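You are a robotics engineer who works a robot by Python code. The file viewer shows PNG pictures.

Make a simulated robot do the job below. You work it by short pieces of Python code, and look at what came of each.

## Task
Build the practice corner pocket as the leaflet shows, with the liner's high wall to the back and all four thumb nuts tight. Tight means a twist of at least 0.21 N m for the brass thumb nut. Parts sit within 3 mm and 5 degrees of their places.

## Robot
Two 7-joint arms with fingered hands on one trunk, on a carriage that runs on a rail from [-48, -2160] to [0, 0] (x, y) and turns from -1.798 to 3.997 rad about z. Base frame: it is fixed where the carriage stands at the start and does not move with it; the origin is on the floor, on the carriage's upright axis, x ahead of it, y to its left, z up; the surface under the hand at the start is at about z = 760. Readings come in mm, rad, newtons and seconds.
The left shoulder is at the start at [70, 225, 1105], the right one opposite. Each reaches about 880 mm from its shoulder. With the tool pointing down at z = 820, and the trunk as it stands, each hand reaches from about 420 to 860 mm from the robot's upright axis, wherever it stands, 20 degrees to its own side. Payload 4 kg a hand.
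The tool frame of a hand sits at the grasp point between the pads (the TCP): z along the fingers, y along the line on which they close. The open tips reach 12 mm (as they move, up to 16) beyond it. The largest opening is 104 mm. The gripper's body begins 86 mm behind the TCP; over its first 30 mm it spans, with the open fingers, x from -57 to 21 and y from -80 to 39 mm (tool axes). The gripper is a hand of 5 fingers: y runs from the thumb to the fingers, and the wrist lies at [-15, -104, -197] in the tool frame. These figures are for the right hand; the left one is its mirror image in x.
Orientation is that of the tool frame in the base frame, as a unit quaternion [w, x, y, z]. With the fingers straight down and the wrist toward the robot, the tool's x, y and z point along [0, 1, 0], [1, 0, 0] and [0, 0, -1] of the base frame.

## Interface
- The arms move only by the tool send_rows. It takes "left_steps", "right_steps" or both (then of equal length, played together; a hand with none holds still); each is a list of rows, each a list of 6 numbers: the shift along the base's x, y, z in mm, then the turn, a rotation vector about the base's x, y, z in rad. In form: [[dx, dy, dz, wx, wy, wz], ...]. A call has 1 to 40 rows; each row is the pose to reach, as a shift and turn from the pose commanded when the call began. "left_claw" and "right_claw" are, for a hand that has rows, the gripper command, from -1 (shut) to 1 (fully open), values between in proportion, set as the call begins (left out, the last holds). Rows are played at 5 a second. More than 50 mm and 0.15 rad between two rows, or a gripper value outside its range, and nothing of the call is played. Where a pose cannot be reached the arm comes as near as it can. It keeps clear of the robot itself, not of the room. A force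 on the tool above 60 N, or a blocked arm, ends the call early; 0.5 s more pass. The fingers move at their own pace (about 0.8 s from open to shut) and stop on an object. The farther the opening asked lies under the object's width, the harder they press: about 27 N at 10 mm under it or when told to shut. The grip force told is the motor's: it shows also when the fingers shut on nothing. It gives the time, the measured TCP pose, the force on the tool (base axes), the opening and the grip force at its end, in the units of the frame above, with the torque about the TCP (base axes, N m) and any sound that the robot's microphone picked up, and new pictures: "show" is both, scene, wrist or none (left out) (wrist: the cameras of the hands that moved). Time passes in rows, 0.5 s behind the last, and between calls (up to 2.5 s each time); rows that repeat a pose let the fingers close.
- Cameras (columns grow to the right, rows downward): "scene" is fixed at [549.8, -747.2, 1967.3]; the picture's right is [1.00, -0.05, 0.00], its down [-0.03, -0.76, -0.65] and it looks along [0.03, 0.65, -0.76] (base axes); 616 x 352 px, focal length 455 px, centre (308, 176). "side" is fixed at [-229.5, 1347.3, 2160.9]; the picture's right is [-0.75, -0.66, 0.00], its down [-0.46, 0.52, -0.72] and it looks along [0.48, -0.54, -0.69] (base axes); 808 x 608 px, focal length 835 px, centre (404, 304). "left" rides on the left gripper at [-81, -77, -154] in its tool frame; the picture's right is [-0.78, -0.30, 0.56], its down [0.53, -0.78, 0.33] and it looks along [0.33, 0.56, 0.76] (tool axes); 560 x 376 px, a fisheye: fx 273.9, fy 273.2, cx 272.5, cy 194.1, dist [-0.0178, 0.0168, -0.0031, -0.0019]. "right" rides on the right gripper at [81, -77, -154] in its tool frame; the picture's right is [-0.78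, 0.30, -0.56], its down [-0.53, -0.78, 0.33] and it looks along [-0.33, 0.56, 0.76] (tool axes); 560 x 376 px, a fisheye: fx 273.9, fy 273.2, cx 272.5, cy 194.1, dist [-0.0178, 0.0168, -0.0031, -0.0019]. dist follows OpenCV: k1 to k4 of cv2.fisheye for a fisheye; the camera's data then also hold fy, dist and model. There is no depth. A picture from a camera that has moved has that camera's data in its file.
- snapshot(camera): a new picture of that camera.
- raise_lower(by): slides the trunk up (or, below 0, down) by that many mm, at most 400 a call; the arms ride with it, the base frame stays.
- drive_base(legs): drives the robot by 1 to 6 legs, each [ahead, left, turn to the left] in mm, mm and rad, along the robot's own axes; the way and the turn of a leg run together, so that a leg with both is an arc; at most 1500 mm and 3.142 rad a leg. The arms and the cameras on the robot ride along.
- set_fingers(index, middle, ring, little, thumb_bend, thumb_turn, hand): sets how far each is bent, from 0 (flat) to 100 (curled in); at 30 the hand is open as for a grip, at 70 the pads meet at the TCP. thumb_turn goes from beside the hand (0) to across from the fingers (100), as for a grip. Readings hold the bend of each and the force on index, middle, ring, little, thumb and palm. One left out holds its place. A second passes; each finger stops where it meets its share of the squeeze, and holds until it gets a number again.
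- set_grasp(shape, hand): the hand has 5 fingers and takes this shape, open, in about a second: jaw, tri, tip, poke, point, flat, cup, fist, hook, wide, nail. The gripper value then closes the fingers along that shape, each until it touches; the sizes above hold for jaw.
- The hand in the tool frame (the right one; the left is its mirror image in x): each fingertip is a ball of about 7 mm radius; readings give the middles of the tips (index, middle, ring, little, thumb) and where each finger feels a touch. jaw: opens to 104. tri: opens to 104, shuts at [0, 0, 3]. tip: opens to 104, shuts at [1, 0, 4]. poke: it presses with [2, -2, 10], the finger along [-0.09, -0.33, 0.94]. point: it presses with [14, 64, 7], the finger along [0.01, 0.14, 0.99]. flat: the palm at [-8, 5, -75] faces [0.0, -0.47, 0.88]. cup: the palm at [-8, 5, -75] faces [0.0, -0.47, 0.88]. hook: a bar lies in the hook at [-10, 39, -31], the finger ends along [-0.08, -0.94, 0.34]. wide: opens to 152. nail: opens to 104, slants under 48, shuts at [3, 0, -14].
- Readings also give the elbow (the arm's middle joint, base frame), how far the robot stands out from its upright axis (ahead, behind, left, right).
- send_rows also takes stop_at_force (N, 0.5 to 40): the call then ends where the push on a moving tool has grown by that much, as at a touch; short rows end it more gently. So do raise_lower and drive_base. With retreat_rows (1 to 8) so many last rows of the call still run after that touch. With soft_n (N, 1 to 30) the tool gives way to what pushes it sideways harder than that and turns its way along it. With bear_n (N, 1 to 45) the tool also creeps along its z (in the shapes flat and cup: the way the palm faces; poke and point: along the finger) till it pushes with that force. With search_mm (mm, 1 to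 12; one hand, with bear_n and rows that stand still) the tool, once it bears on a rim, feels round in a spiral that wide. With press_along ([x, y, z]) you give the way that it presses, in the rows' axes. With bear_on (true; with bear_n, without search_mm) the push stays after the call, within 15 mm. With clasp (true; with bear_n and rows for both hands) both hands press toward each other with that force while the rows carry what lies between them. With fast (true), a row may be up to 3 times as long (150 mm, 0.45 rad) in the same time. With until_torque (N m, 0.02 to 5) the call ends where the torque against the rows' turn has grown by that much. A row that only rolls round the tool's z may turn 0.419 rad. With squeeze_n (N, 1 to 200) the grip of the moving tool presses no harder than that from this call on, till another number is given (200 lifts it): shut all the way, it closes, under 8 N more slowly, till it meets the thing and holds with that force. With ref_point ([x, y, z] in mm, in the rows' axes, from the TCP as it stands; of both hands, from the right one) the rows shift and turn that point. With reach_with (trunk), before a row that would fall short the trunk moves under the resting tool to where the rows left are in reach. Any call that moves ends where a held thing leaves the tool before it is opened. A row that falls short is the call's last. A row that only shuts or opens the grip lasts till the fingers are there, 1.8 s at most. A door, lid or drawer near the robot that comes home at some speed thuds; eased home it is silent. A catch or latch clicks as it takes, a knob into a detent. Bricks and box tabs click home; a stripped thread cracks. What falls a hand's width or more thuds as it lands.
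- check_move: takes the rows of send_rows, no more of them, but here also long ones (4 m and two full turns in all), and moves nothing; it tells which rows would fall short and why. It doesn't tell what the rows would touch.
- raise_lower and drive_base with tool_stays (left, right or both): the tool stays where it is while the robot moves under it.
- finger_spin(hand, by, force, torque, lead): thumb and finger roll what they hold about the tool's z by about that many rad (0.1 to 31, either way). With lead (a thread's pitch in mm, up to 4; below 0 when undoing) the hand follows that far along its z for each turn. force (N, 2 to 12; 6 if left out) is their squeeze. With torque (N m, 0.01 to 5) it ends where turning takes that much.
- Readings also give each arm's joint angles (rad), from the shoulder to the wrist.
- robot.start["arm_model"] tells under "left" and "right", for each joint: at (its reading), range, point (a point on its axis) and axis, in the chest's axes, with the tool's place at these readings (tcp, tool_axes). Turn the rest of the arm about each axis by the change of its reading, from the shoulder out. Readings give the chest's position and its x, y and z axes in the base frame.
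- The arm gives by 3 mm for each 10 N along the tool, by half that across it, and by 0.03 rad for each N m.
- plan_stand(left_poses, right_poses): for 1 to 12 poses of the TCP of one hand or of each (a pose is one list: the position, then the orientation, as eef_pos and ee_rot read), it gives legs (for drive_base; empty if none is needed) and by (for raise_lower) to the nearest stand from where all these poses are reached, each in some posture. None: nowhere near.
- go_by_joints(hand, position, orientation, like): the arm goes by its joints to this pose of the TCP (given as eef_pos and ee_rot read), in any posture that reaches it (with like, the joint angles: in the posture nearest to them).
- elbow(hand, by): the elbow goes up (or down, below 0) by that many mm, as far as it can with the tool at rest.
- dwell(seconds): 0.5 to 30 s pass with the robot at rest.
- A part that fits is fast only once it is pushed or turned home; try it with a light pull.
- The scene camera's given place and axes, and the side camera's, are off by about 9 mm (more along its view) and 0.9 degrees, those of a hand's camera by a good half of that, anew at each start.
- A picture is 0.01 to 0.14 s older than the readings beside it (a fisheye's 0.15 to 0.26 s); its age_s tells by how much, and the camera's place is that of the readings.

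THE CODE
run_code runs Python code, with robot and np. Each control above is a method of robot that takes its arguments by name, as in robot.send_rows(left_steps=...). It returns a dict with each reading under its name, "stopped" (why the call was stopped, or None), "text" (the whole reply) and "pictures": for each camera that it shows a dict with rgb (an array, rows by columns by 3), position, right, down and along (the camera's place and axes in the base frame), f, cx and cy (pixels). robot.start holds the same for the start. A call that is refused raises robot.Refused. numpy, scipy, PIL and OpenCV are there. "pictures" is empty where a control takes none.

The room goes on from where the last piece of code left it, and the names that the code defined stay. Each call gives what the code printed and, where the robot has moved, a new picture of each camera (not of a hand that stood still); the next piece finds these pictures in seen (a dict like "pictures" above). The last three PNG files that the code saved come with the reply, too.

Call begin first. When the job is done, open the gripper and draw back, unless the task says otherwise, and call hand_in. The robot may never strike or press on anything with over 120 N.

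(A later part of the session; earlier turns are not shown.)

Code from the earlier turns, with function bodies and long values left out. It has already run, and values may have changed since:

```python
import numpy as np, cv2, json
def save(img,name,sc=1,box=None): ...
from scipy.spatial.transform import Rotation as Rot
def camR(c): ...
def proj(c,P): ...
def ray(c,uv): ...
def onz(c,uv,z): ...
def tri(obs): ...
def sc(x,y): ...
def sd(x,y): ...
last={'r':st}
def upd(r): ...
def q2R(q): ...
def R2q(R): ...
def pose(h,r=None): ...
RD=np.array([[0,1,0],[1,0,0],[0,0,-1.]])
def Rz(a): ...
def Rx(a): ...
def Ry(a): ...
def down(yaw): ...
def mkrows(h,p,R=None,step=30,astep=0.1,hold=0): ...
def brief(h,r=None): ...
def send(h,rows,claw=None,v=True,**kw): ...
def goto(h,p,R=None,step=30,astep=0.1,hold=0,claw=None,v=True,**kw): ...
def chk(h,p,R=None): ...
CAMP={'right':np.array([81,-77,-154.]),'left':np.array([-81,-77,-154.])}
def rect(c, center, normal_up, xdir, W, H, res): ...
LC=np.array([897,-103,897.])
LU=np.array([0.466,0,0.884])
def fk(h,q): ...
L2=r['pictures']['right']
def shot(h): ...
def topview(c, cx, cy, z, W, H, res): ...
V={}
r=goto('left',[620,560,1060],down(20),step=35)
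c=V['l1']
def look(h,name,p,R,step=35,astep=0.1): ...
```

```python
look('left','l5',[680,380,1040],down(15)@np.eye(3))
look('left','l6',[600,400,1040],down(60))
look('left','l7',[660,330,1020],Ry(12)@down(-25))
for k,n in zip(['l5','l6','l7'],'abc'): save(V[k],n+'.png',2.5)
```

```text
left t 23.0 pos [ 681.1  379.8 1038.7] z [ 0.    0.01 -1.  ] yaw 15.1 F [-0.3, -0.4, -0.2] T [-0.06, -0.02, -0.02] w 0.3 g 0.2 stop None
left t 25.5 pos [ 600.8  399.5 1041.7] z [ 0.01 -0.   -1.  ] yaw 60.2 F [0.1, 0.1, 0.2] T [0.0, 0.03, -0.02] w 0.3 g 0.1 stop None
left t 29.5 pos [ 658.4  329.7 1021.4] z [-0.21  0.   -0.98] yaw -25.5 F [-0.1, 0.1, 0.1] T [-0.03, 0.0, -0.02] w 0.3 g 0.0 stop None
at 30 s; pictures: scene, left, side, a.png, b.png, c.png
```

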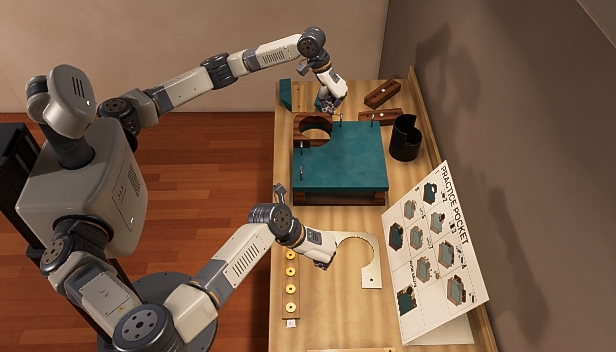

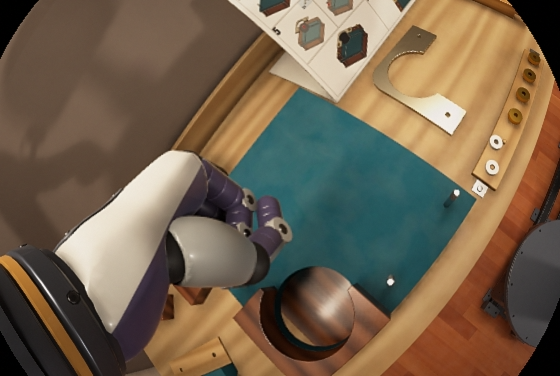

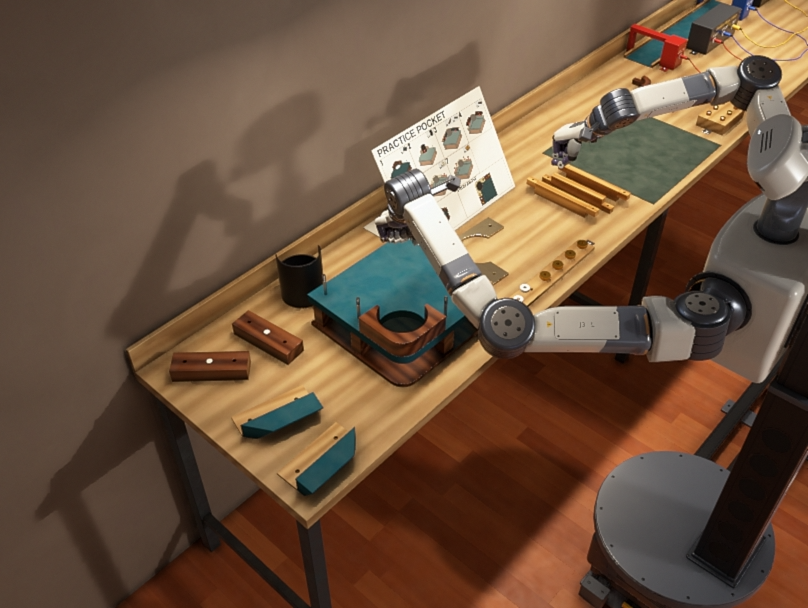

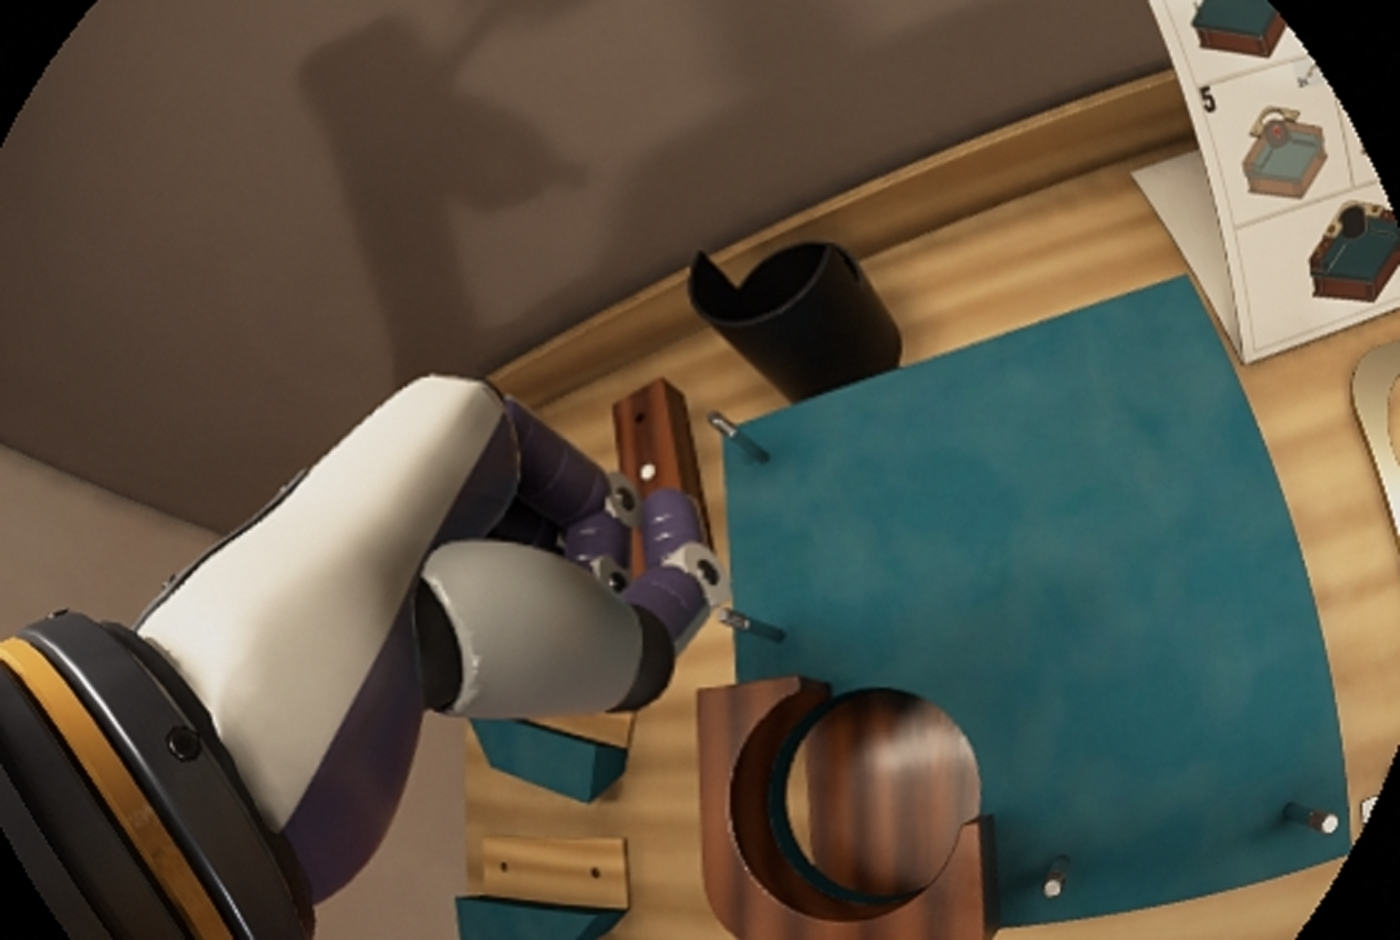

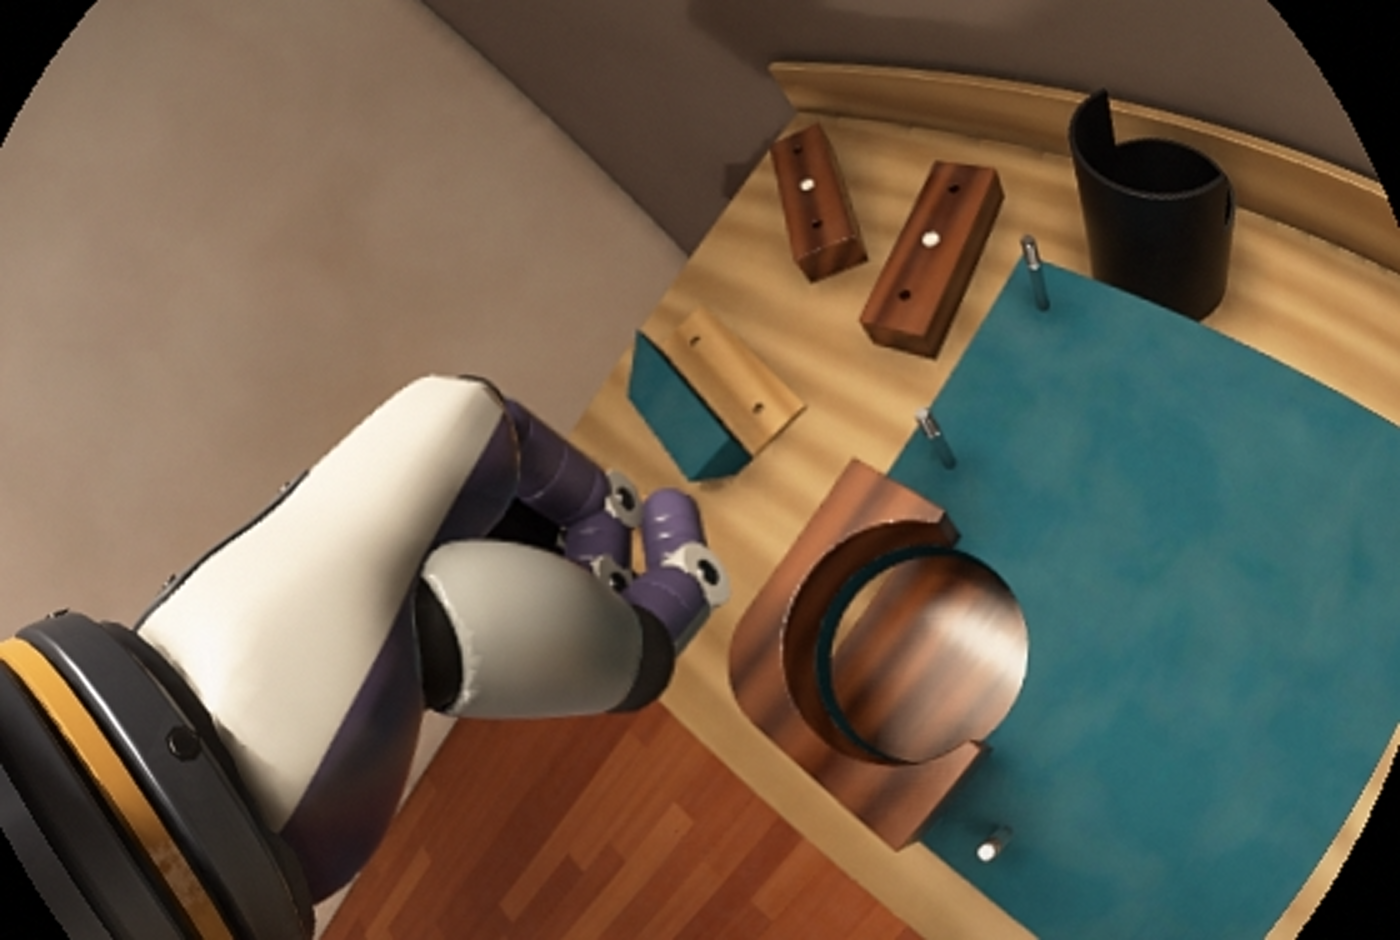

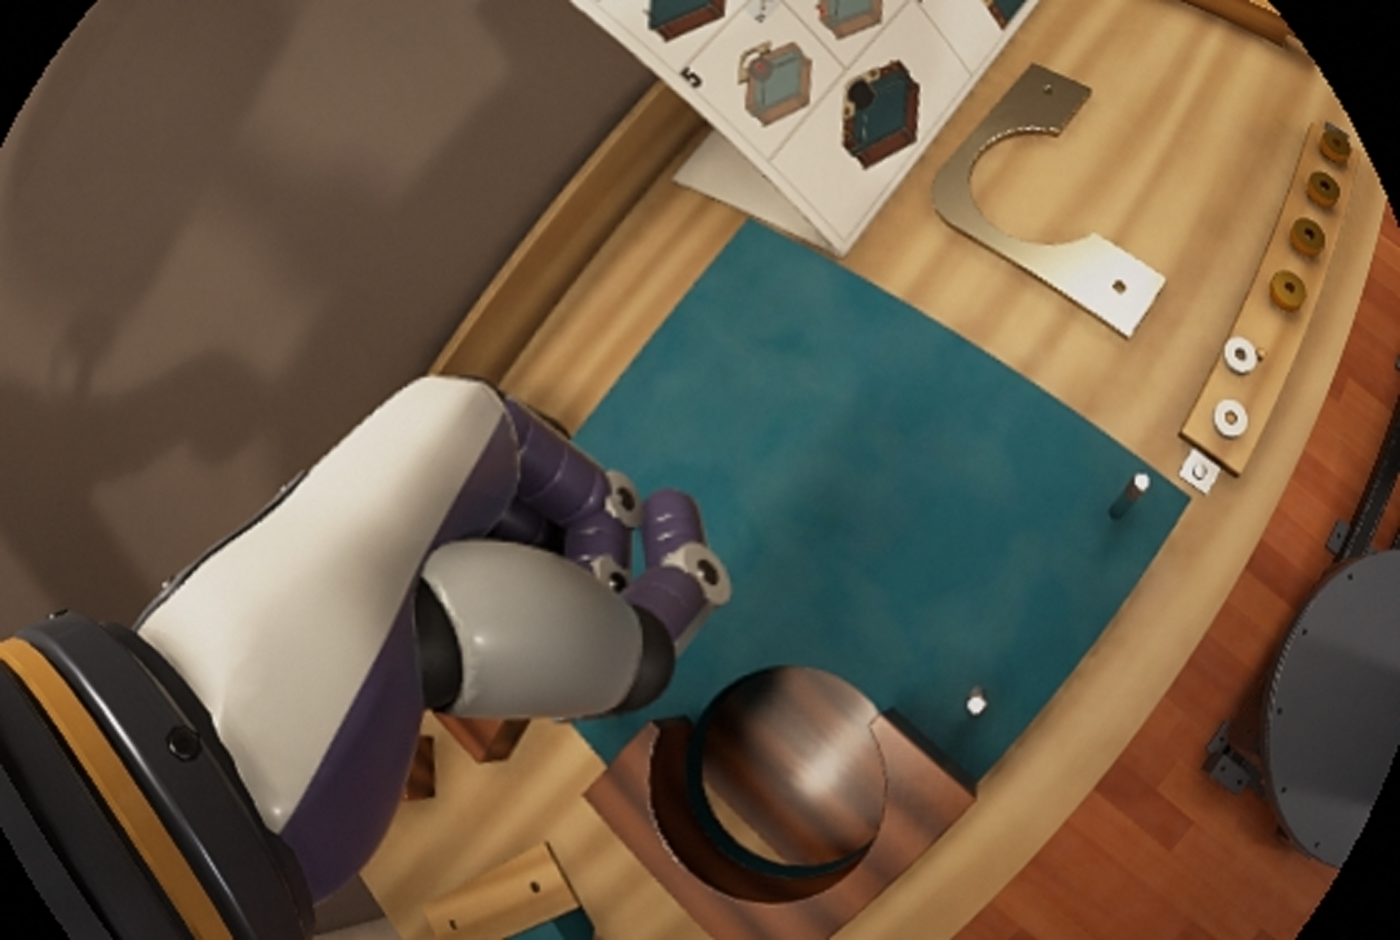

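```python
from scipy.optimize import least_squares
OBS={
'l1':dict(dot1=(867,329),dot2=(706,356),r1hf=(850,279),r1hn=(884,386),r2hf=(671,333),r2hn=(747,381),c1h1=(669,774),c1h2=(798,769),c2h2=(812,578),deckPP=(991,271),sB=(1081,412),bBo=(1042,501),bBi=(1150,479),bCi=(1333,610),bCo=(1349,742),sA=(1028,234)),
'l2':dict(dot1=(1079,218),dot2=(866,224),r1hf=(1056,160),r1hn=(1102,288),r2hf=(819,196),r2hn=(919,259),c1h1=(752,747),c1h2=(932,768),c2h1=(818,476),c2h2=(982,517),deckPP=(1260,164),sA=(1341,113)),
'l3':dict(dot1=(835,391),dot2=(678,372),r1hf=(838,326),r1hn=(831,463),r2hf=(654,335),r2hn=(705,412),c1h1=(549,770),c1h2=(652,810),c2h2=(714,635),deckPP=(958,383),sB=(946,627),bBo=(877,695),bBi=(1004,717),sA=(983,378)),
'l4':dict(dot1=(587,425),r1hf=(565,391),c1h1=(576,879),c1h2=(679,818),deckPP=(649,321),deckPM=(952,70),deckMM=(1309,299),bBo=(718,457),bBi=(802,390),bCi=(1011,389),bCo=(1093,479),sC=(1100,364),ph1=(1269,184),ph2=(1225,36),w1=(1361,299),w2=(1375,251),screw=(1331,344),sD=(1251,220),sB=(714,371),sA=(642,269)),
'l5':dict(dot1=(648,471),r1hf=(640,417),deckPM=(1186,274),deckMM=(1349,853),sD=(1329,823),sC=(1053,889),bBo=(697,689),bBi=(797,677),bCi=(980,817),c1h1=(504,866),c1h2=(595,872),sB=(726,616),sA=(714,417)),
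'l6':dict(dot1=(931,239),dot2=(807,185),r1hf=(954,188),r1hn=(905,294),r2hf=(797,150),r2hn=(816,223),c2h1=(695,341),c2h2=(758,407),sC=(986,852),bBo=(854,459),bBi=(944,512),bCi=(979,742),bCo=(897,849),sB=(924,414),sA=(1028,240)),
'l7':dict(deckPM=(750,219),deckMM=(1190,497),sD=(1142,481),sC=(976,705),ph1=(1119,286),ph2=(1048,89),w1=(1230,417),w2=(1240,354),screw=(1199,470),bBo=(584,796),bCo=(974,799),bCi=(881,713),c1h2=(535,887),c1h1=(452,923)),
}
def toraw(p): return np.array(p,float)/2.5-0.3
def blob(c,uv,bright,rad=4):
    g=c['rgb'].astype(float).sum(2) if not bright else c['rgb'][...,2].astype(float)
    u,v=uv
    for it in range(3):
        U,W=np.meshgrid(np.arange(int(u)-rad-2,int(u)+rad+4),np.arange(int(v)-rad-2,int(v)+rad+4))
        ok=(U>=0)&(W>=0)&(U<g.shape[1])&(W<g.shape[0]); U=U[ok];W=W[ok]
        d=np.hypot(U-u,W-v); val=g[W,U]; bg=np.median(val[(d>rad)&(d<rad+1.5)])
        w=(val-bg)*(1 if bright else -1)*(d<=rad); w=np.clip(w-0.35*w.max(),0,None)
        u,v=(w*U).sum()/w.sum(),(w*W).sum()/w.sum()
    return np.array([u,v])
RAW={}
for k,o in OBS.items():
    RAW[k]={}
    for n,p in o.items():
        uv=toraw(p); s=0.6
        if n[:3]=='dot': uv2=blob(V[k],uv,True,5); s=0.25
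        elif n[:2] in('r1','r2','c1','c2'): uv2=blob(V[k],uv,False,4); s=0.4
        else: uv2=uv
        if np.linalg.norm(uv2-uv)>1: uv2=uv
        RAW[k][n]=(uv2,s)
def corr(c,x):
    d=dict(c); R=camR(c); U,_,Vt=np.linalg.svd(R); R=U@Vt
    d['position']=c['position']+R.T@x[:3]; R2=Rot.from_rotvec(x[3:6]).as_matrix()@R
    d['right'],d['down'],d['along']=R2; return d
def BA(RAW,V,sp=0.4,sr=0.0015,verbose=True):
    views=list(RAW); names=sorted({n for k in RAW for n in RAW[k]})
    names=[n for n in names if sum(n in RAW[k] for k in RAW)>=2]
    P0=np.array([tri([(V[k],RAW[k][n][0]) for k in RAW if n in RAW[k]])[0] for n in names])
    nv=len(views)
    def res(x):
        out=[x[:3]/4,x[3:6]/0.008,x[6:9]/4,x[9:12]/0.008]; P=x[12+6*nv:].reshape(-1,3)
        for i,k in enumerate(views):
            e=x[12+6*i:18+6*i]; out+= [e[:3]/sp,e[3:]/sr]
            c=corr(V[k],(x[:6] if V[k]['h']=='left' else x[6:12])+e)
            ns=[n for n in RAW[k] if n in names]
            uv=proj(c,P[[names.index(n) for n in ns]])
            out.append(((uv-np.array([RAW[k][n][0] for n in ns]))/np.array([RAW[k][n][1] for n in ns])[:,None]).ravel())
        return np.concatenate(out)
    s=least_squares(res,np.r_[np.zeros(12+6*nv),P0.ravel()],loss='soft_l1',x_scale='jac')
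    x=s.x; cov=np.linalg.inv(s.jac.T@s.jac); sd_=np.sqrt(np.diag(cov))
    P=dict(zip(names,x[12+6*nv:].reshape(-1,3)))
    if verbose:
        print('rms',np.sqrt(np.mean(res(x)**2)))
        print('L',x[:3],np.degrees(x[3:6]),'sd',sd_[:3],np.degrees(sd_[3:6])); print('R',x[6:9],np.degrees(x[9:12]),'sd',sd_[6:9],np.degrees(sd_[9:12]))
        for i,k in enumerate(views): print(k,x[12+6*i:15+6*i],np.degrees(x[15+6*i:18+6*i]))
        for i,n in enumerate(names): print(n,P[n],sd_[12+6*nv+3*i:15+6*nv+3*i])
    C={k:corr(V[k],(x[:6] if V[k]['h']=='left' else x[6:12])+x[12+6*i:18+6*i]) for i,k in enumerate(views)}
    return {'left':x[:6],'right':x[6:12]},P,C
CAL,PT,C=BA(RAW,V)
for k in V:
    c=V[k]; print(k,c['tR'].T@(c['position']-c['tp']),(camR(c)@c['tR'])[2]*100)
```

```text
rms 15.789220007737466
L [ 0.64 -3.03 -4.32] [-0.57  0.15  0.84] sd [2.13 1.94 3.57] [0.19 0.16 0.19]
R [-0.  0.  0.] [0. 0. 0.] sd [4. 4. 4.] [0.46 0.46 0.46]
l1 [0.34 0.23 0.6 ] [ 0.1  -0.16 -0.07]
l2 [ 0.01 -0.17  0.  ] [-0.14  0.01  0.07]
l3 [ 0.38  0.08 -0.24] [-0.   -0.05 -0.01]
l4 [ 0.    0.22 -0.96] [0.06 0.02 0.01]
l5 [-0.07 -0.46  0.21] [-0.09  0.05 -0.02]
l6 [-0.66 -0.02 -0.04] [-0.04  0.02 -0.06]
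l7 [-0.14 -0.01  0.08] [0.05 0.02 0.23]
bBi [688.52 402.44 903.68] [1.08 0.97 4.5 ]
bBo [690.92 457.64 905.41] [1.08 1.05 4.47]
bCi [608.63 328.9  903.66] [1.17 1.01 4.42]
bCo [551.64 331.92 904.35] [1.08 0.99 4.33]
c1h1 [582.57 764.02 768.15] [1.39 2.1  4.87]
c1h2 [582.33 653.05 769.85] [1.18 1.39 4.65]
c2h1 [752.4  738.94 772.61] [1.75 2.28 5.58]
c2h2 [720.44 634.38 771.51] [1.31 1.45 4.96]
deckMM [543.51 162.24 864.97] [1.44 1.7  4.76]
deckPM [847.42 146.97 863.8 ] [3.76 2.52 6.37]
deckPP [863.18 450.12 863.15] [1.86 1.37 4.91]
dot1 [897.02 556.16 800.54] [1.49 1.5  4.78]
dot2 [925.55 700.97 801.15] [1.88 1.96 5.06]
ph1 [641.05  25.7  774.93] [2.39 4.44 7.12]
ph2 [ 766.69 -125.86  771.47] [5.24 9.6  9.9 ]
r1hf [952.04 561.5  800.03] [1.91 1.74 4.99]
r1hn [841.77 550.86 800.39] [1.46 1.41 4.83]
r2hf [965.36 738.08 801.29] [2.49 2.48 5.36]
r2hn [883.93 663.44 801.11] [1.84 1.84 5.07]
sA [831.67 423.04 923.25] [1.35 1.22 4.58]
sB [721.3  428.54 922.51] [1.09 1.02 4.48]
sC [578.1  299.3  925.59] [1.07 0.96 4.3 ]
sD [573.09 189.86 925.12] [1.28 1.37 4.54]
screw [534.53 106.34 766.33] [1.78 3.06 6.28]
w1 [533.77  69.35 781.04] [1.85 3.52 6.28]
w2 [545.21  25.06 781.65] [1.97 4.25 6.58]
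r1 [  80.92  -78.59 -153.48] [-33.2   55.53  76.25]
l1 [ -83.44  -76.06 -154.5 ] [33.38 55.37 76.28]
l2 [ -81.93  -77.07 -153.93] [33.3  55.48 76.24]
l3 [ -81.78  -77.92 -155.08] [33.49 55.74 75.97]
l4 [ -83.34  -75.72 -154.72] [33.41 55.68 76.05]
l5 [ -82.66  -77.99 -155.58] [33.28 55.61 76.15]
l6 [ -82.04  -79.53 -155.83] [33.52 55.56 76.1 ]
l7 [ -83.1   -75.18 -155.37] [33.44 55.17 76.41]
at 30 s; pictures: none, as the robot has not moved
```

```python
for k in RAW:
    print(k,{n:tuple(np.round(proj(C[k],PT[n])[0]-RAW[k][n][0],1)) for n in RAW[k] if n in PT and np.linalg.norm(proj(C[k],PT[n])[0]-RAW[k][n][0])>0.8})
r=robot.snapshot(camera='left'); print(r.keys()); print(r['text']); print({a:b for a,b in r['pictures']['left'].items() if a!='rgb'}); print({a:b for a,b in V['l7'].items() if a!='rgb'})
print(last['r']['text'])
```

```text
l1 {'bCo': (np.float64(-0.3), np.float64(-0.8))}
l2 {}
l3 {'bBo': (np.float64(1.0), np.float64(0.5))}
l4 {'bBi': (np.float64(-0.9), np.float64(0.2))}
l5 {'bBi': (np.float64(0.9), np.float64(-0.6)), 'bCi': (np.float64(-0.7), np.float64(1.4))}
l6 {'bCi': (np.float64(0.6), np.float64(2.1))}
l7 {'deckPM': (np.float64(-0.1), np.float64(-0.9)), 'deckMM': (np.float64(-0.1), np.float64(1.1)), 'bBo': (np.float64(-0.8), np.float64(-1.6)), 'bCi': (np.float64(-1.3), np.float64(-0.5)), 'c1h2': (np.float64(40.8), np.float64(54.7)), 'c1h1': (np.float64(44.0), np.float64(62.0))}
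dict_keys(['stopped', 'text', 'taken', 'pictures'])
taken
{'position': array([ 589.1,  286.1, 1194.5]), 'right': array([-0.7 , -0.58, -0.42]), 'down': array([-0.54,  0.81, -0.22]), 'along': array([ 0.47,  0.07, -0.88]), 'f': 273.9, 'cx': 272.5, 'cy': 194.1, 'fy': 273.2, 'dist': array([-0.02,  0.02, -0.  , -0.  ]), 'model': 'fisheye', 'age_s': 0.19}
{'position': array([ 589.1,  286.1, 1194.5]), 'right': array([-0.7 , -0.58, -0.42]), 'down': array([-0.54,  0.81, -0.22]), 'along': array([ 0.47,  0.07, -0.88]), 'f': 273.9, 'cx': 272.5, 'cy': 194.1, 'fy': 273.2, 'dist': array([-0.02,  0.02, -0.  , -0.  ]), 'model': 'fisheye', 'age_s': 0.19, 'tp': array([ 658.5,  329.9, 1021.4]), 'tR': array([[ 0.41,  0.89, -0.2 ],
       [ 0.91, -0.42,  0.  ],
       [-0.08, -0.19, -0.98]]), 'h': 'left'}
time: 30.0
left_eef_pos: [658.5, 329.9, 1021.4]
left_ee_rot: [-0.056, 0.839, 0.534, -0.086]
left_force: [-0.1, -0.3, 0.1]
left_mean force: [-0.24, -0.02, 0.21]
left_ft_torque: [-0.03, 0.03, 0.05]
left_grip_width: 0.3
left_gripper_force: 0.1
left_shape: fist
left_bend: [100.0, 100.0, 100.0, 100.0, 86.0, 85.0]
left_finger forces: [0.1, 0.1, 0.0, 0.0, 0.0, 0.0]
left_fingertips: [[-5.2, -5.5, -58.1], [9.5, -7.0, -57.2], [25.3, -10.9, -62.2], [36.5, -10.0, -67.0], [-19.3, 17.5, -19.1]]
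left_joint angles: [1.491, 0.759, -0.979, 1.121, 1.405, -1.578, -0.105]
left_elbow: [325.4, 448.6, 1101.6]
right_eef_pos: [600.6, -179.9, 996.3]
right_ee_rot: [0.001, 0.708, 0.706, 0.002]
right_force: [-0.9, -0.1, 0.1]
right_mean force: [-0.41, 0.2, -0.03]
right_ft_torque: [0.0, 0.01, 0.02]
right_grip_width: 0.1
right_gripper_force: 0.1
right_shape: fist
right_bend: [100.0, 100.0, 100.0, 100.0, 85.0, 84.0]
right_finger forces: [0.0, 0.0, 0.0, 0.0, 0.0, 0.0]
right_fingertips: [[5.1, -6.3, -58.1], [-10.6, -6.8, -56.5], [-25.6, -10.2, -63.2], [-36.6, -10.0, -66.3], [19.7, 18.0, -18.6]]
right_joint angles: [2.04, 0.775, -1.929, 1.829, -1.84, 1.148, -2.002]
right_elbow: [301.3, -449.1, 1219.1]
trunk travel left (down, up): [-604.0, 336.0]
robot x, y, heading: [-0.5, -0.6, -0.001]
stands out: [726.0, 228.0, 523.0, 2382.0]
chest position: [-1.0, 0.2, 1109.8]
chest axes: [[1.0, 0.0, 0.0001], [0.0, 1.0, 0.0], [-0.0001, 0.0, 1.0]]
at 30 s; pictures: none, as the robot has not moved
```

```python
RAW['l7']['c2h2']=RAW['l7'].pop('c1h2'); RAW['l7']['c2h1']=RAW['l7'].pop('c1h1')
for k in RAW:
    for n in list(RAW[k]):
        if n[0]=='b': RAW[k][n]=(RAW[k][n][0],1.2)
CAL,PT,C=BA(RAW,V,sp=1.0,sr=0.003)
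V2={}
nomR={}
for h in ['left','right']:
    ks=[k for k in V if V[k]['h']==h]
    nomR[h]=Rot.from_matrix([ (camR(V[k])@V[k]['tR']) for k in ks]).mean().as_matrix()
for k in V:
    c=dict(V[k]); c['position']=c['tp']+c['tR']@CAMP[c['h']]; c['right'],c['down'],c['along']=nomR[c['h']]@c['tR'].T; V2[k]=c
import io,contextlib
f=io.StringIO()
with contextlib.redirect_stdout(f): BA(RAW,V2,sp=1.0,sr=0.003)
print('\n'.join(f.getvalue().split('\n')[:10]))
```

```text
rms 0.3741075037320506
L [ 2.48 -2.82 -1.04] [-0.44  0.12  0.48] sd [2.31 2.05 3.39] [0.21 0.21 0.25]
R [-0. -0. -0.] [-0. -0. -0.] sd [4. 4. 4.] [0.46 0.46 0.46]
l1 [0.56 0.24 0.93] [ 0.08 -0.15 -0.05]
l2 [-0.02 -0.18 -0.16] [-0.16  0.04  0.14]
l3 [ 0.91  0.07 -0.43] [ 0.01 -0.01 -0.01]
l4 [-0.17  0.5  -1.25] [ 0.1  -0.02  0.1 ]
l5 [ 0.01 -0.74  0.62] [ 0.01  0.   -0.04]
l6 [-1.03 -0.07  0.08] [-0.08  0.05 -0.04]
l7 [-0.14 -0.04 -0.01] [-0.04  0.07 -0.02]
bBi [688.09 402.9  899.74] [1.77 1.59 4.91]
bBo [690.76 458.12 901.97] [1.77 1.76 4.82]
bCi [608.34 329.68 899.29] [1.79 1.53 4.94]
bCo [551.19 333.05 901.12] [1.7  1.53 4.85]
c1h1 [582.41 764.43 765.88] [2.1  3.12 5.32]
c1h2 [581.86 653.74 767.15] [1.81 2.18 4.98]
c2h1 [752.79 739.73 767.73] [2.44 3.18 5.43]
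c2h2 [720.13 634.89 767.31] [2.   2.26 4.98]
deckMM [542.36 163.31 860.9 ] [2.12 2.16 5.  ]
deckPM [846.83 146.32 857.45] [4.19 2.93 6.23]
deckPP [862.79 449.96 858.13] [2.56 2.04 4.9 ]
dot1 [896.61 556.01 795.64] [2.46 2.4  4.83]
dot2 [925.93 700.95 795.84] [2.91 3.09 5.03]
ph1 [638.18  28.39 771.92] [3.1  4.69 7.45]
ph2 [ 761.42 -121.59  768.96] [ 5.68  9.76 10.17]
r1hf [951.65 561.19 794.84] [2.92 2.67 5.03]
r1hn [841.38 550.9  795.61] [2.28 2.22 4.87]
r2hf [965.98 738.03 795.74] [3.49 3.63 5.32]
r2hn [884.07 663.47 796.05] [2.71 2.82 5.06]
sA [831.38 422.92 918.6 ] [2.05 1.82 4.49]
sB [721.11 428.78 918.44] [1.64 1.52 4.43]
sC [577.67 300.2  921.98] [1.61 1.39 4.44]
sD [572.24 190.62 920.81] [1.91 1.85 4.65]
screw [532.68 109.48 764.3 ] [2.52 3.22 6.6 ]
w1 [531.75  72.96 779.27] [2.62 3.63 6.58]
w2 [542.84  29.29 780.13] [2.79 4.33 6.89]
rms 0.3826853062776543
L [ 2.14 -2.8  -0.02] [-0.38  0.22  0.6 ] sd [2.25 2.01 3.24] [0.2  0.21 0.25]
R [-0. -0. -0.] [ 0. -0. -0.] sd [4. 4. 4.] [0.46 0.46 0.46]
l1 [ 0.73 -0.11  1.61] [ 0.11 -0.28 -0.  ]
l2 [ 0.27 -0.    0.38] [-0.09  0.02  0.06]
l3 [ 0.14  0.13 -0.26] [-0.04  0.12 -0.03]
l4 [ 0.11  0.16 -0.89] [0.02 0.   0.04]
l5 [-0.18 -0.58  0.24] [-0.01 -0.02  0.01]
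l6 [-0.97 -0.   -0.46] [-0.1   0.08  0.01]
l7 [-0.11  0.19 -0.11] [ 0.06  0.01 -0.04]
at 30 s; pictures: none, as the robot has not moved
```

```python
def T(d): return tri([(C[k],toraw(p)) for k,p in d.items()])
print(T(dict(l1=(953,106),l3=(977,170),l4=(584,208),l5=(701,250),l6=(1103,89))))
print(T(dict(l1=(1096,110),l3=(1139,217),l4=(687,152))))
def gam(img,g=0.5): return (255*(img/255.)**g).astype(np.uint8)
def crop(c,P,half=50,s=6,lines=(),g=1,pts=()):
    u,v=proj(c,P)[0]; M=np.array([[s,0,(half-u)*s],[0,s,(half-v)*s]],float)
    im=cv2.warpAffine(c['rgb'],M,(2*half*s,2*half*s),flags=cv2.INTER_CUBIC)
    if g!=1: im=gam(im,g)
    for L in lines:
        q=(proj(c,L)@M[:,:2].T+M[:,2]); cv2.polylines(im,[np.round(q*8).astype(np.int32)],False,(255,0,0),1,cv2.LINE_AA,3)
    for p in pts:
        q=(proj(c,p)@M[:,:2].T+M[:,2])[0]; cv2.drawMarker(im,tuple(int(round(a)) for a in q),(0,255,0),cv2.MARKER_CROSS,9,1)
    return im
def circ(x,y,z,r,a0=0,a1=360):
    a=np.radians(np.linspace(a0,a1,60)); return np.c_[x+r*np.cos(a),y+r*np.sin(a),np.full(60,z)]
def fitcirc(obs,x0,fixz=None):
    def res(x):
        z=x[3] if fixz is None else fixz
        return [np.hypot(*(onz(c,uv,z)[:2]-x[:2]))-x[2] for c,uv in obs]
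    s=least_squares(res,x0); return s.x,np.round(s.fun,1)
hole=[(C[k],toraw(p)) for k,ps in dict(l3=[(1020,738),(1090,757),(1137,845),(1120,900)],l5=[(880,688),(950,718),(978,780),(830,703)],l6=[(930,545),(1000,578),(1028,650),(1010,715),(870,562)],l7=[(790,665),(850,683),(740,678),(705,712)],l1=[(1200,507),(1270,545),(1296,610),(1150,520)],l4=[(930,383),(985,400),(870,397),(835,430)]).items() for p in ps]
print(fitcirc(hole,[620,390,55,860]))
blk=[(C[k],toraw(p)) for k,ps in dict(l5=[(730,800),(750,738),(770,890),(850,921)],l6=[(781,650),(810,570),(880,523),(815,725),(900,764)],l7=[(650,780),(690,870),(770,902),(860,858),(887,780)],l1=[(1090,610),(1120,690),(1200,731),(1270,690)],l4=[(779,470),(810,540),(880,570),(960,540),(1008,460)]).items() for p in ps]
print(fitcirc(blk,[620,390,55,900]))
hi=[(C[k],toraw(p)) for k,ps in dict(l3=[(960,210),(990,258),(1050,277),(1110,262)],l5=[(690,295),(730,323),(790,304),(825,262)],l6=[(1071,135),(1100,177),(1160,198),(1210,190)],l1=[(950,130),(985,163),(1035,170),(1080,150)]).items() for p in ps]
print(fitcirc(hi,[960,400,52,900]))
lo=[(C[k],toraw(p)) for k,ps in dict(l3=[(1020,205),(1060,196),(1110,207)],l5=[(760,260),(805,242),(840,250)],l6=[(1150,138),(1195,150),(1225,178)],l1=[(1000,128),(1040,120),(1075,127)]).items() for p in ps]
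print(fitcirc(lo,[960,400,52,860]))
```

```text
(array([985.71, 429.21, 896.52]), [array([0.3, 0. ]), array([ 0.5, -0.2]), array([-0.8,  0.3]), array([-0.1,  0.4]), array([0.5, 0.1])])
(array([937.03, 338.83, 895.29]), [array([-0.1, -0.3]), array([0.7, 0.3]), array([-0.3,  0.3])])
(array([626.41, 389.35,  55.44, 861.28]), array([-0.2, -0.5,  0. , -1.4, -0. ,  0. , -0.6, -1.5,  0.2, -0.5,  0.6,  2.2,  0.6,  0.5,  0.5,  0.3, -0.5, -0. , -1.7, -0.9, -0.1, -0. ,  0.9,
        1.4,  0.8]))
(array([627.18, 390.42,  55.68, 900.4 ]), array([ 0.3, -0.9, -0.3,  1.1,  1.7,  0.7,  0.3, -1.2,  1.2, -0. ,  0.1,  0.4, -0. ,  1.6, -0.5, -0.5,  0.7, -5.1,  0.3, -1.2,  0.1,  0.1,  1.1]))
(array([953.06, 387.17,  53.3 , 897.12]), array([ 0.4, -1.1, -0.4,  0.1,  1.2, -1.2, -1.2, -1.9, -0.3, -1.1,  0.3,  0.9, -0.4, -0.1,  3.2,  1.5]))
(array([951.45, 390.69,  53.69, 845.93]), array([-0.1, -0.4,  0.9,  1.5,  0.6, -0.8, -1.2, -0.4,  0.6,  0.1, -0.7, -0. ]))
at 30 s; pictures: none, as the robot has not moved
```

```python
def tile(ims,nc):
    h=max(i.shape[0] for i in ims); w=max(i.shape[1] for i in ims); nr=-(-len(ims)//nc)
    out=np.zeros((nr*h,nc*w,3),np.uint8)
    for i,m in enumerate(ims): out[i//nc*h:i//nc*h+m.shape[0],i%nc*w:i%nc*w+m.shape[1]]=m
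    return out
L=[circ(953,388,896,54,52,252),circ(953,388,846,54,-108,52),circ(953,388,760,54)]
save(tile([crop(C[k],[953,388,840],55,6,L,0.45) for k in ['l1','l3','l5','l6']],2),'a.png')
save(tile([topview(C[k],627,390,860,170,170,3.5) for k in ['l5','l6','l7','l4']],2),'b.png')
save(tile([topview(C['l2'],900,630,795,280,240,3.5),topview(C['l2'],640,700,767,280,300,3.5)],1),'c.png')
```

```text
at 30 s; pictures: a.png, b.png
```

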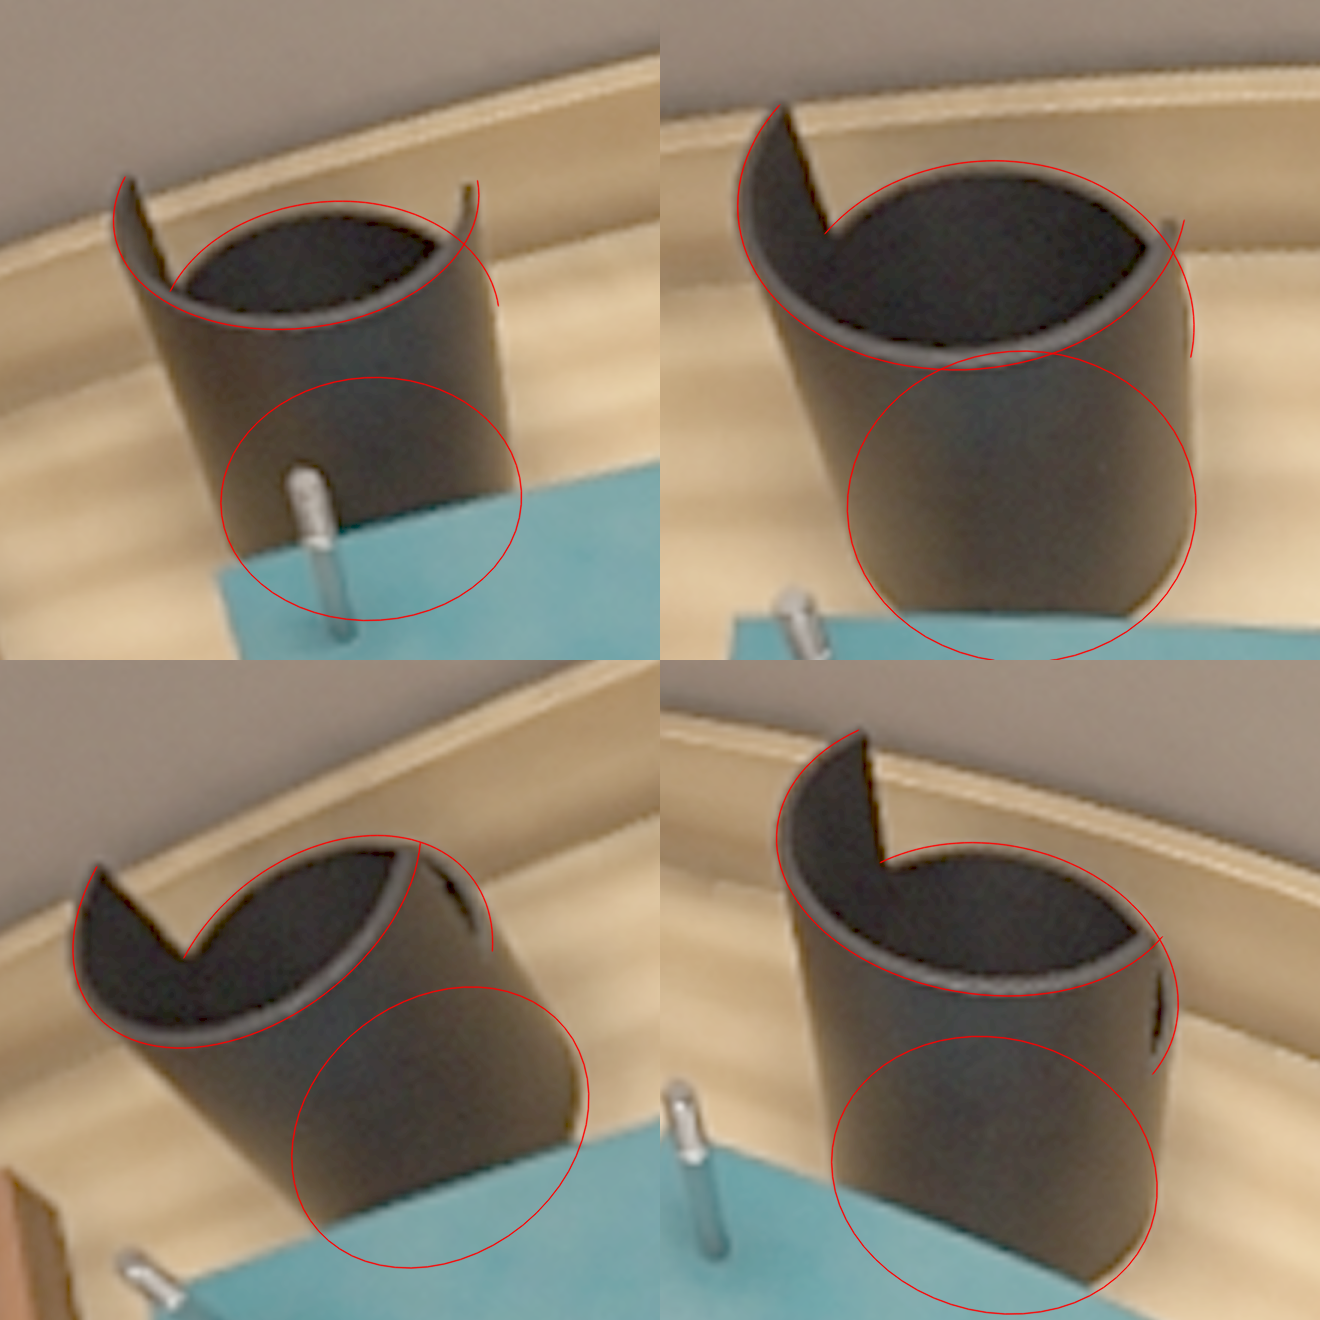

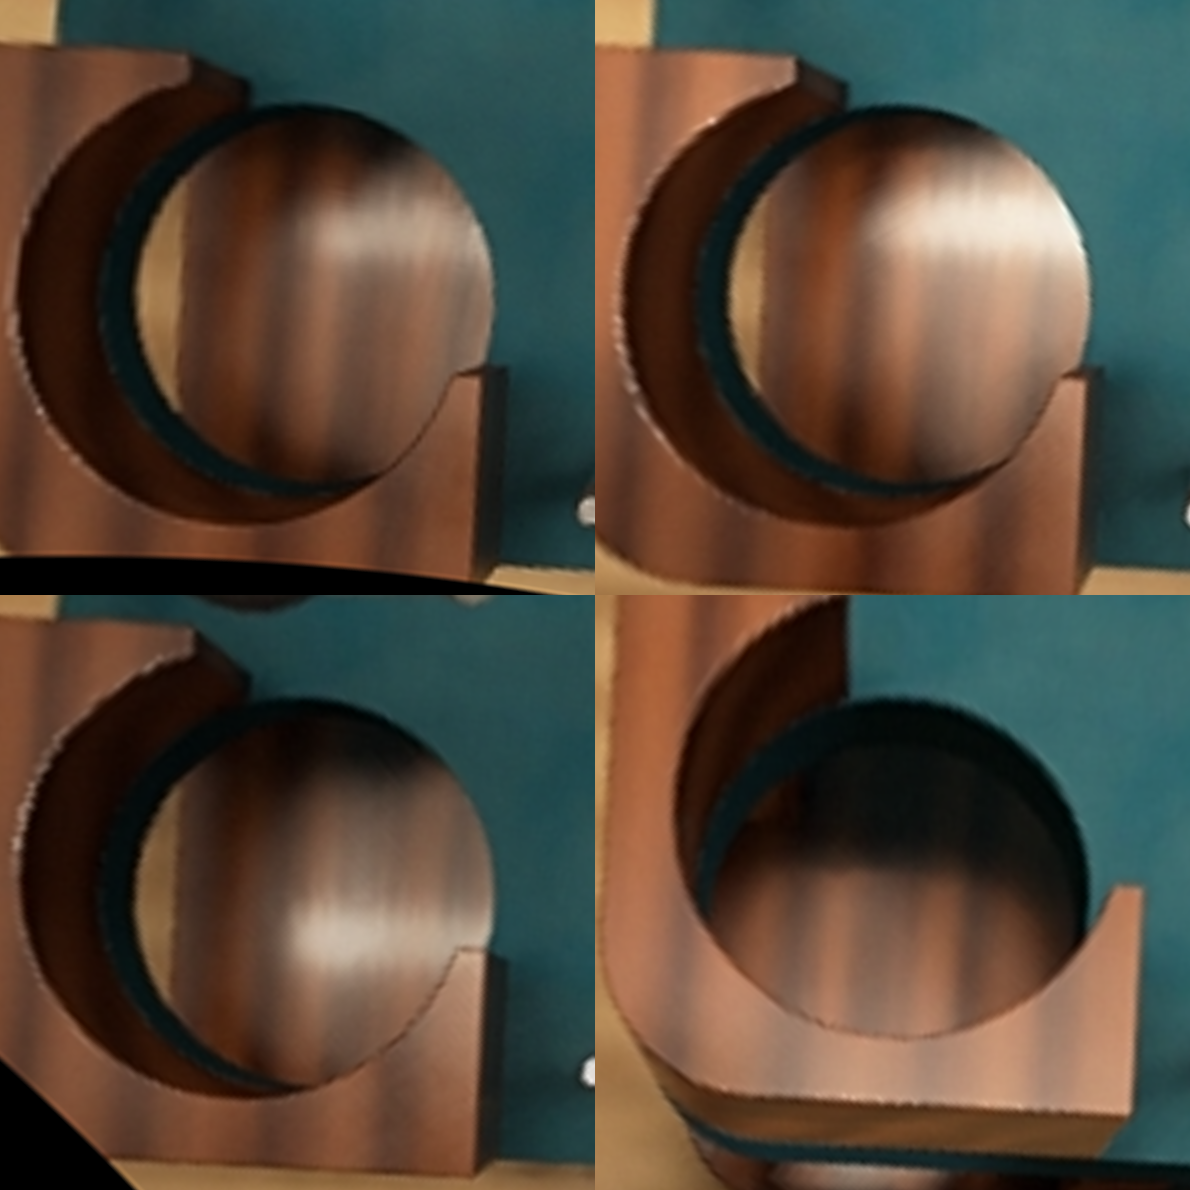

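```python
def cam(h):
    c=shot(h); return corr(c,CAL[h])
def tipsW(h,r=None):
    r=r or last['r']; p,R=pose(h,r); return p+np.array(r[h+'_fingertips'])@R.T
def ball(c,P,rad=7):
    d=P-c['position']; d/=np.linalg.norm(d); a=np.cross(d,[0,0,1]); a/=np.linalg.norm(a); b=np.cross(d,a)
    t=np.linspace(0,2*np.pi,30)[:,None]; return P+rad*(np.cos(t)*a+np.sin(t)*b)
goto('left',[600,380,1060],down(30))
ims=[];FT=[]
for shape,claw in [('wide',1),('tri',1),('tri',-0.6),('nail',-0.3)]:
    upd(robot.set_grasp(shape=shape,hand='left'))
    send('left',[[0]*6]*4,claw=claw,v=False)
    r=last['r']; print(shape,claw,r['left_bend'],r['left_fingertips'],r['left_grip_width'])
    c=cam('left'); FT.append((c,tipsW('left')))
    ims.append(crop(c,pose('left')[0],110,3,[ball(c,P) for P in tipsW('left')],0.7))
save(tile(ims,2),'a.png')
save(tile([topview(C['l2'],900,630,795,280,240,3),topview(C['l2'],640,700,767,280,300,3)],2),'b.png')
```

```text
left t 32.5 pos [ 601.7  378.7 1059.7] z [-0.01 -0.   -1.  ] yaw 29.9 F [0.5, -0.2, -0.4] T [0.0, -0.04, 0.01] w 0.3 g 0.1 stop None
wide 1 [14.0, 16.0, 12.0, 1.0, 0.0, 100.0] [[-6.5, 83.2, -15.3], [11.1, 82.9, -12.4], [27.1, 84.0, -17.2], [44.5, 75.8, -35.8], [-0.2, -83.4, -15.5]] 151.8
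tri 1 [30.0, 30.0, 95.0, 96.0, 30.0, 97.0] [[-9.2, 57.7, 3.0], [9.2, 59.0, 3.9], [24.7, -6.7, -54.8], [36.7, -8.0, -60.6], [-0.2, -60.6, 1.7]] 102.7
tri -0.6 [62.0, 63.0, 95.0, 96.0, 62.0, 100.0] [[-7.9, 17.8, 4.2], [9.0, 17.5, 4.2], [24.2, -6.5, -56.3], [36.9, -8.0, -62.5], [-0.2, -18.5, 2.9]] 21.0
nail -0.3 [67.0, 93.0, 95.0, 96.0, 46.0, 100.0] [[-1.6, 25.1, -14.1], [9.3, -4.3, -46.6], [24.9, -6.5, -55.3], [36.0, -7.9, -62.6], [-1.3, -25.6, -14.9]] 36.4
at 43 s; pictures: scene, left, side, a.png, b.png
```

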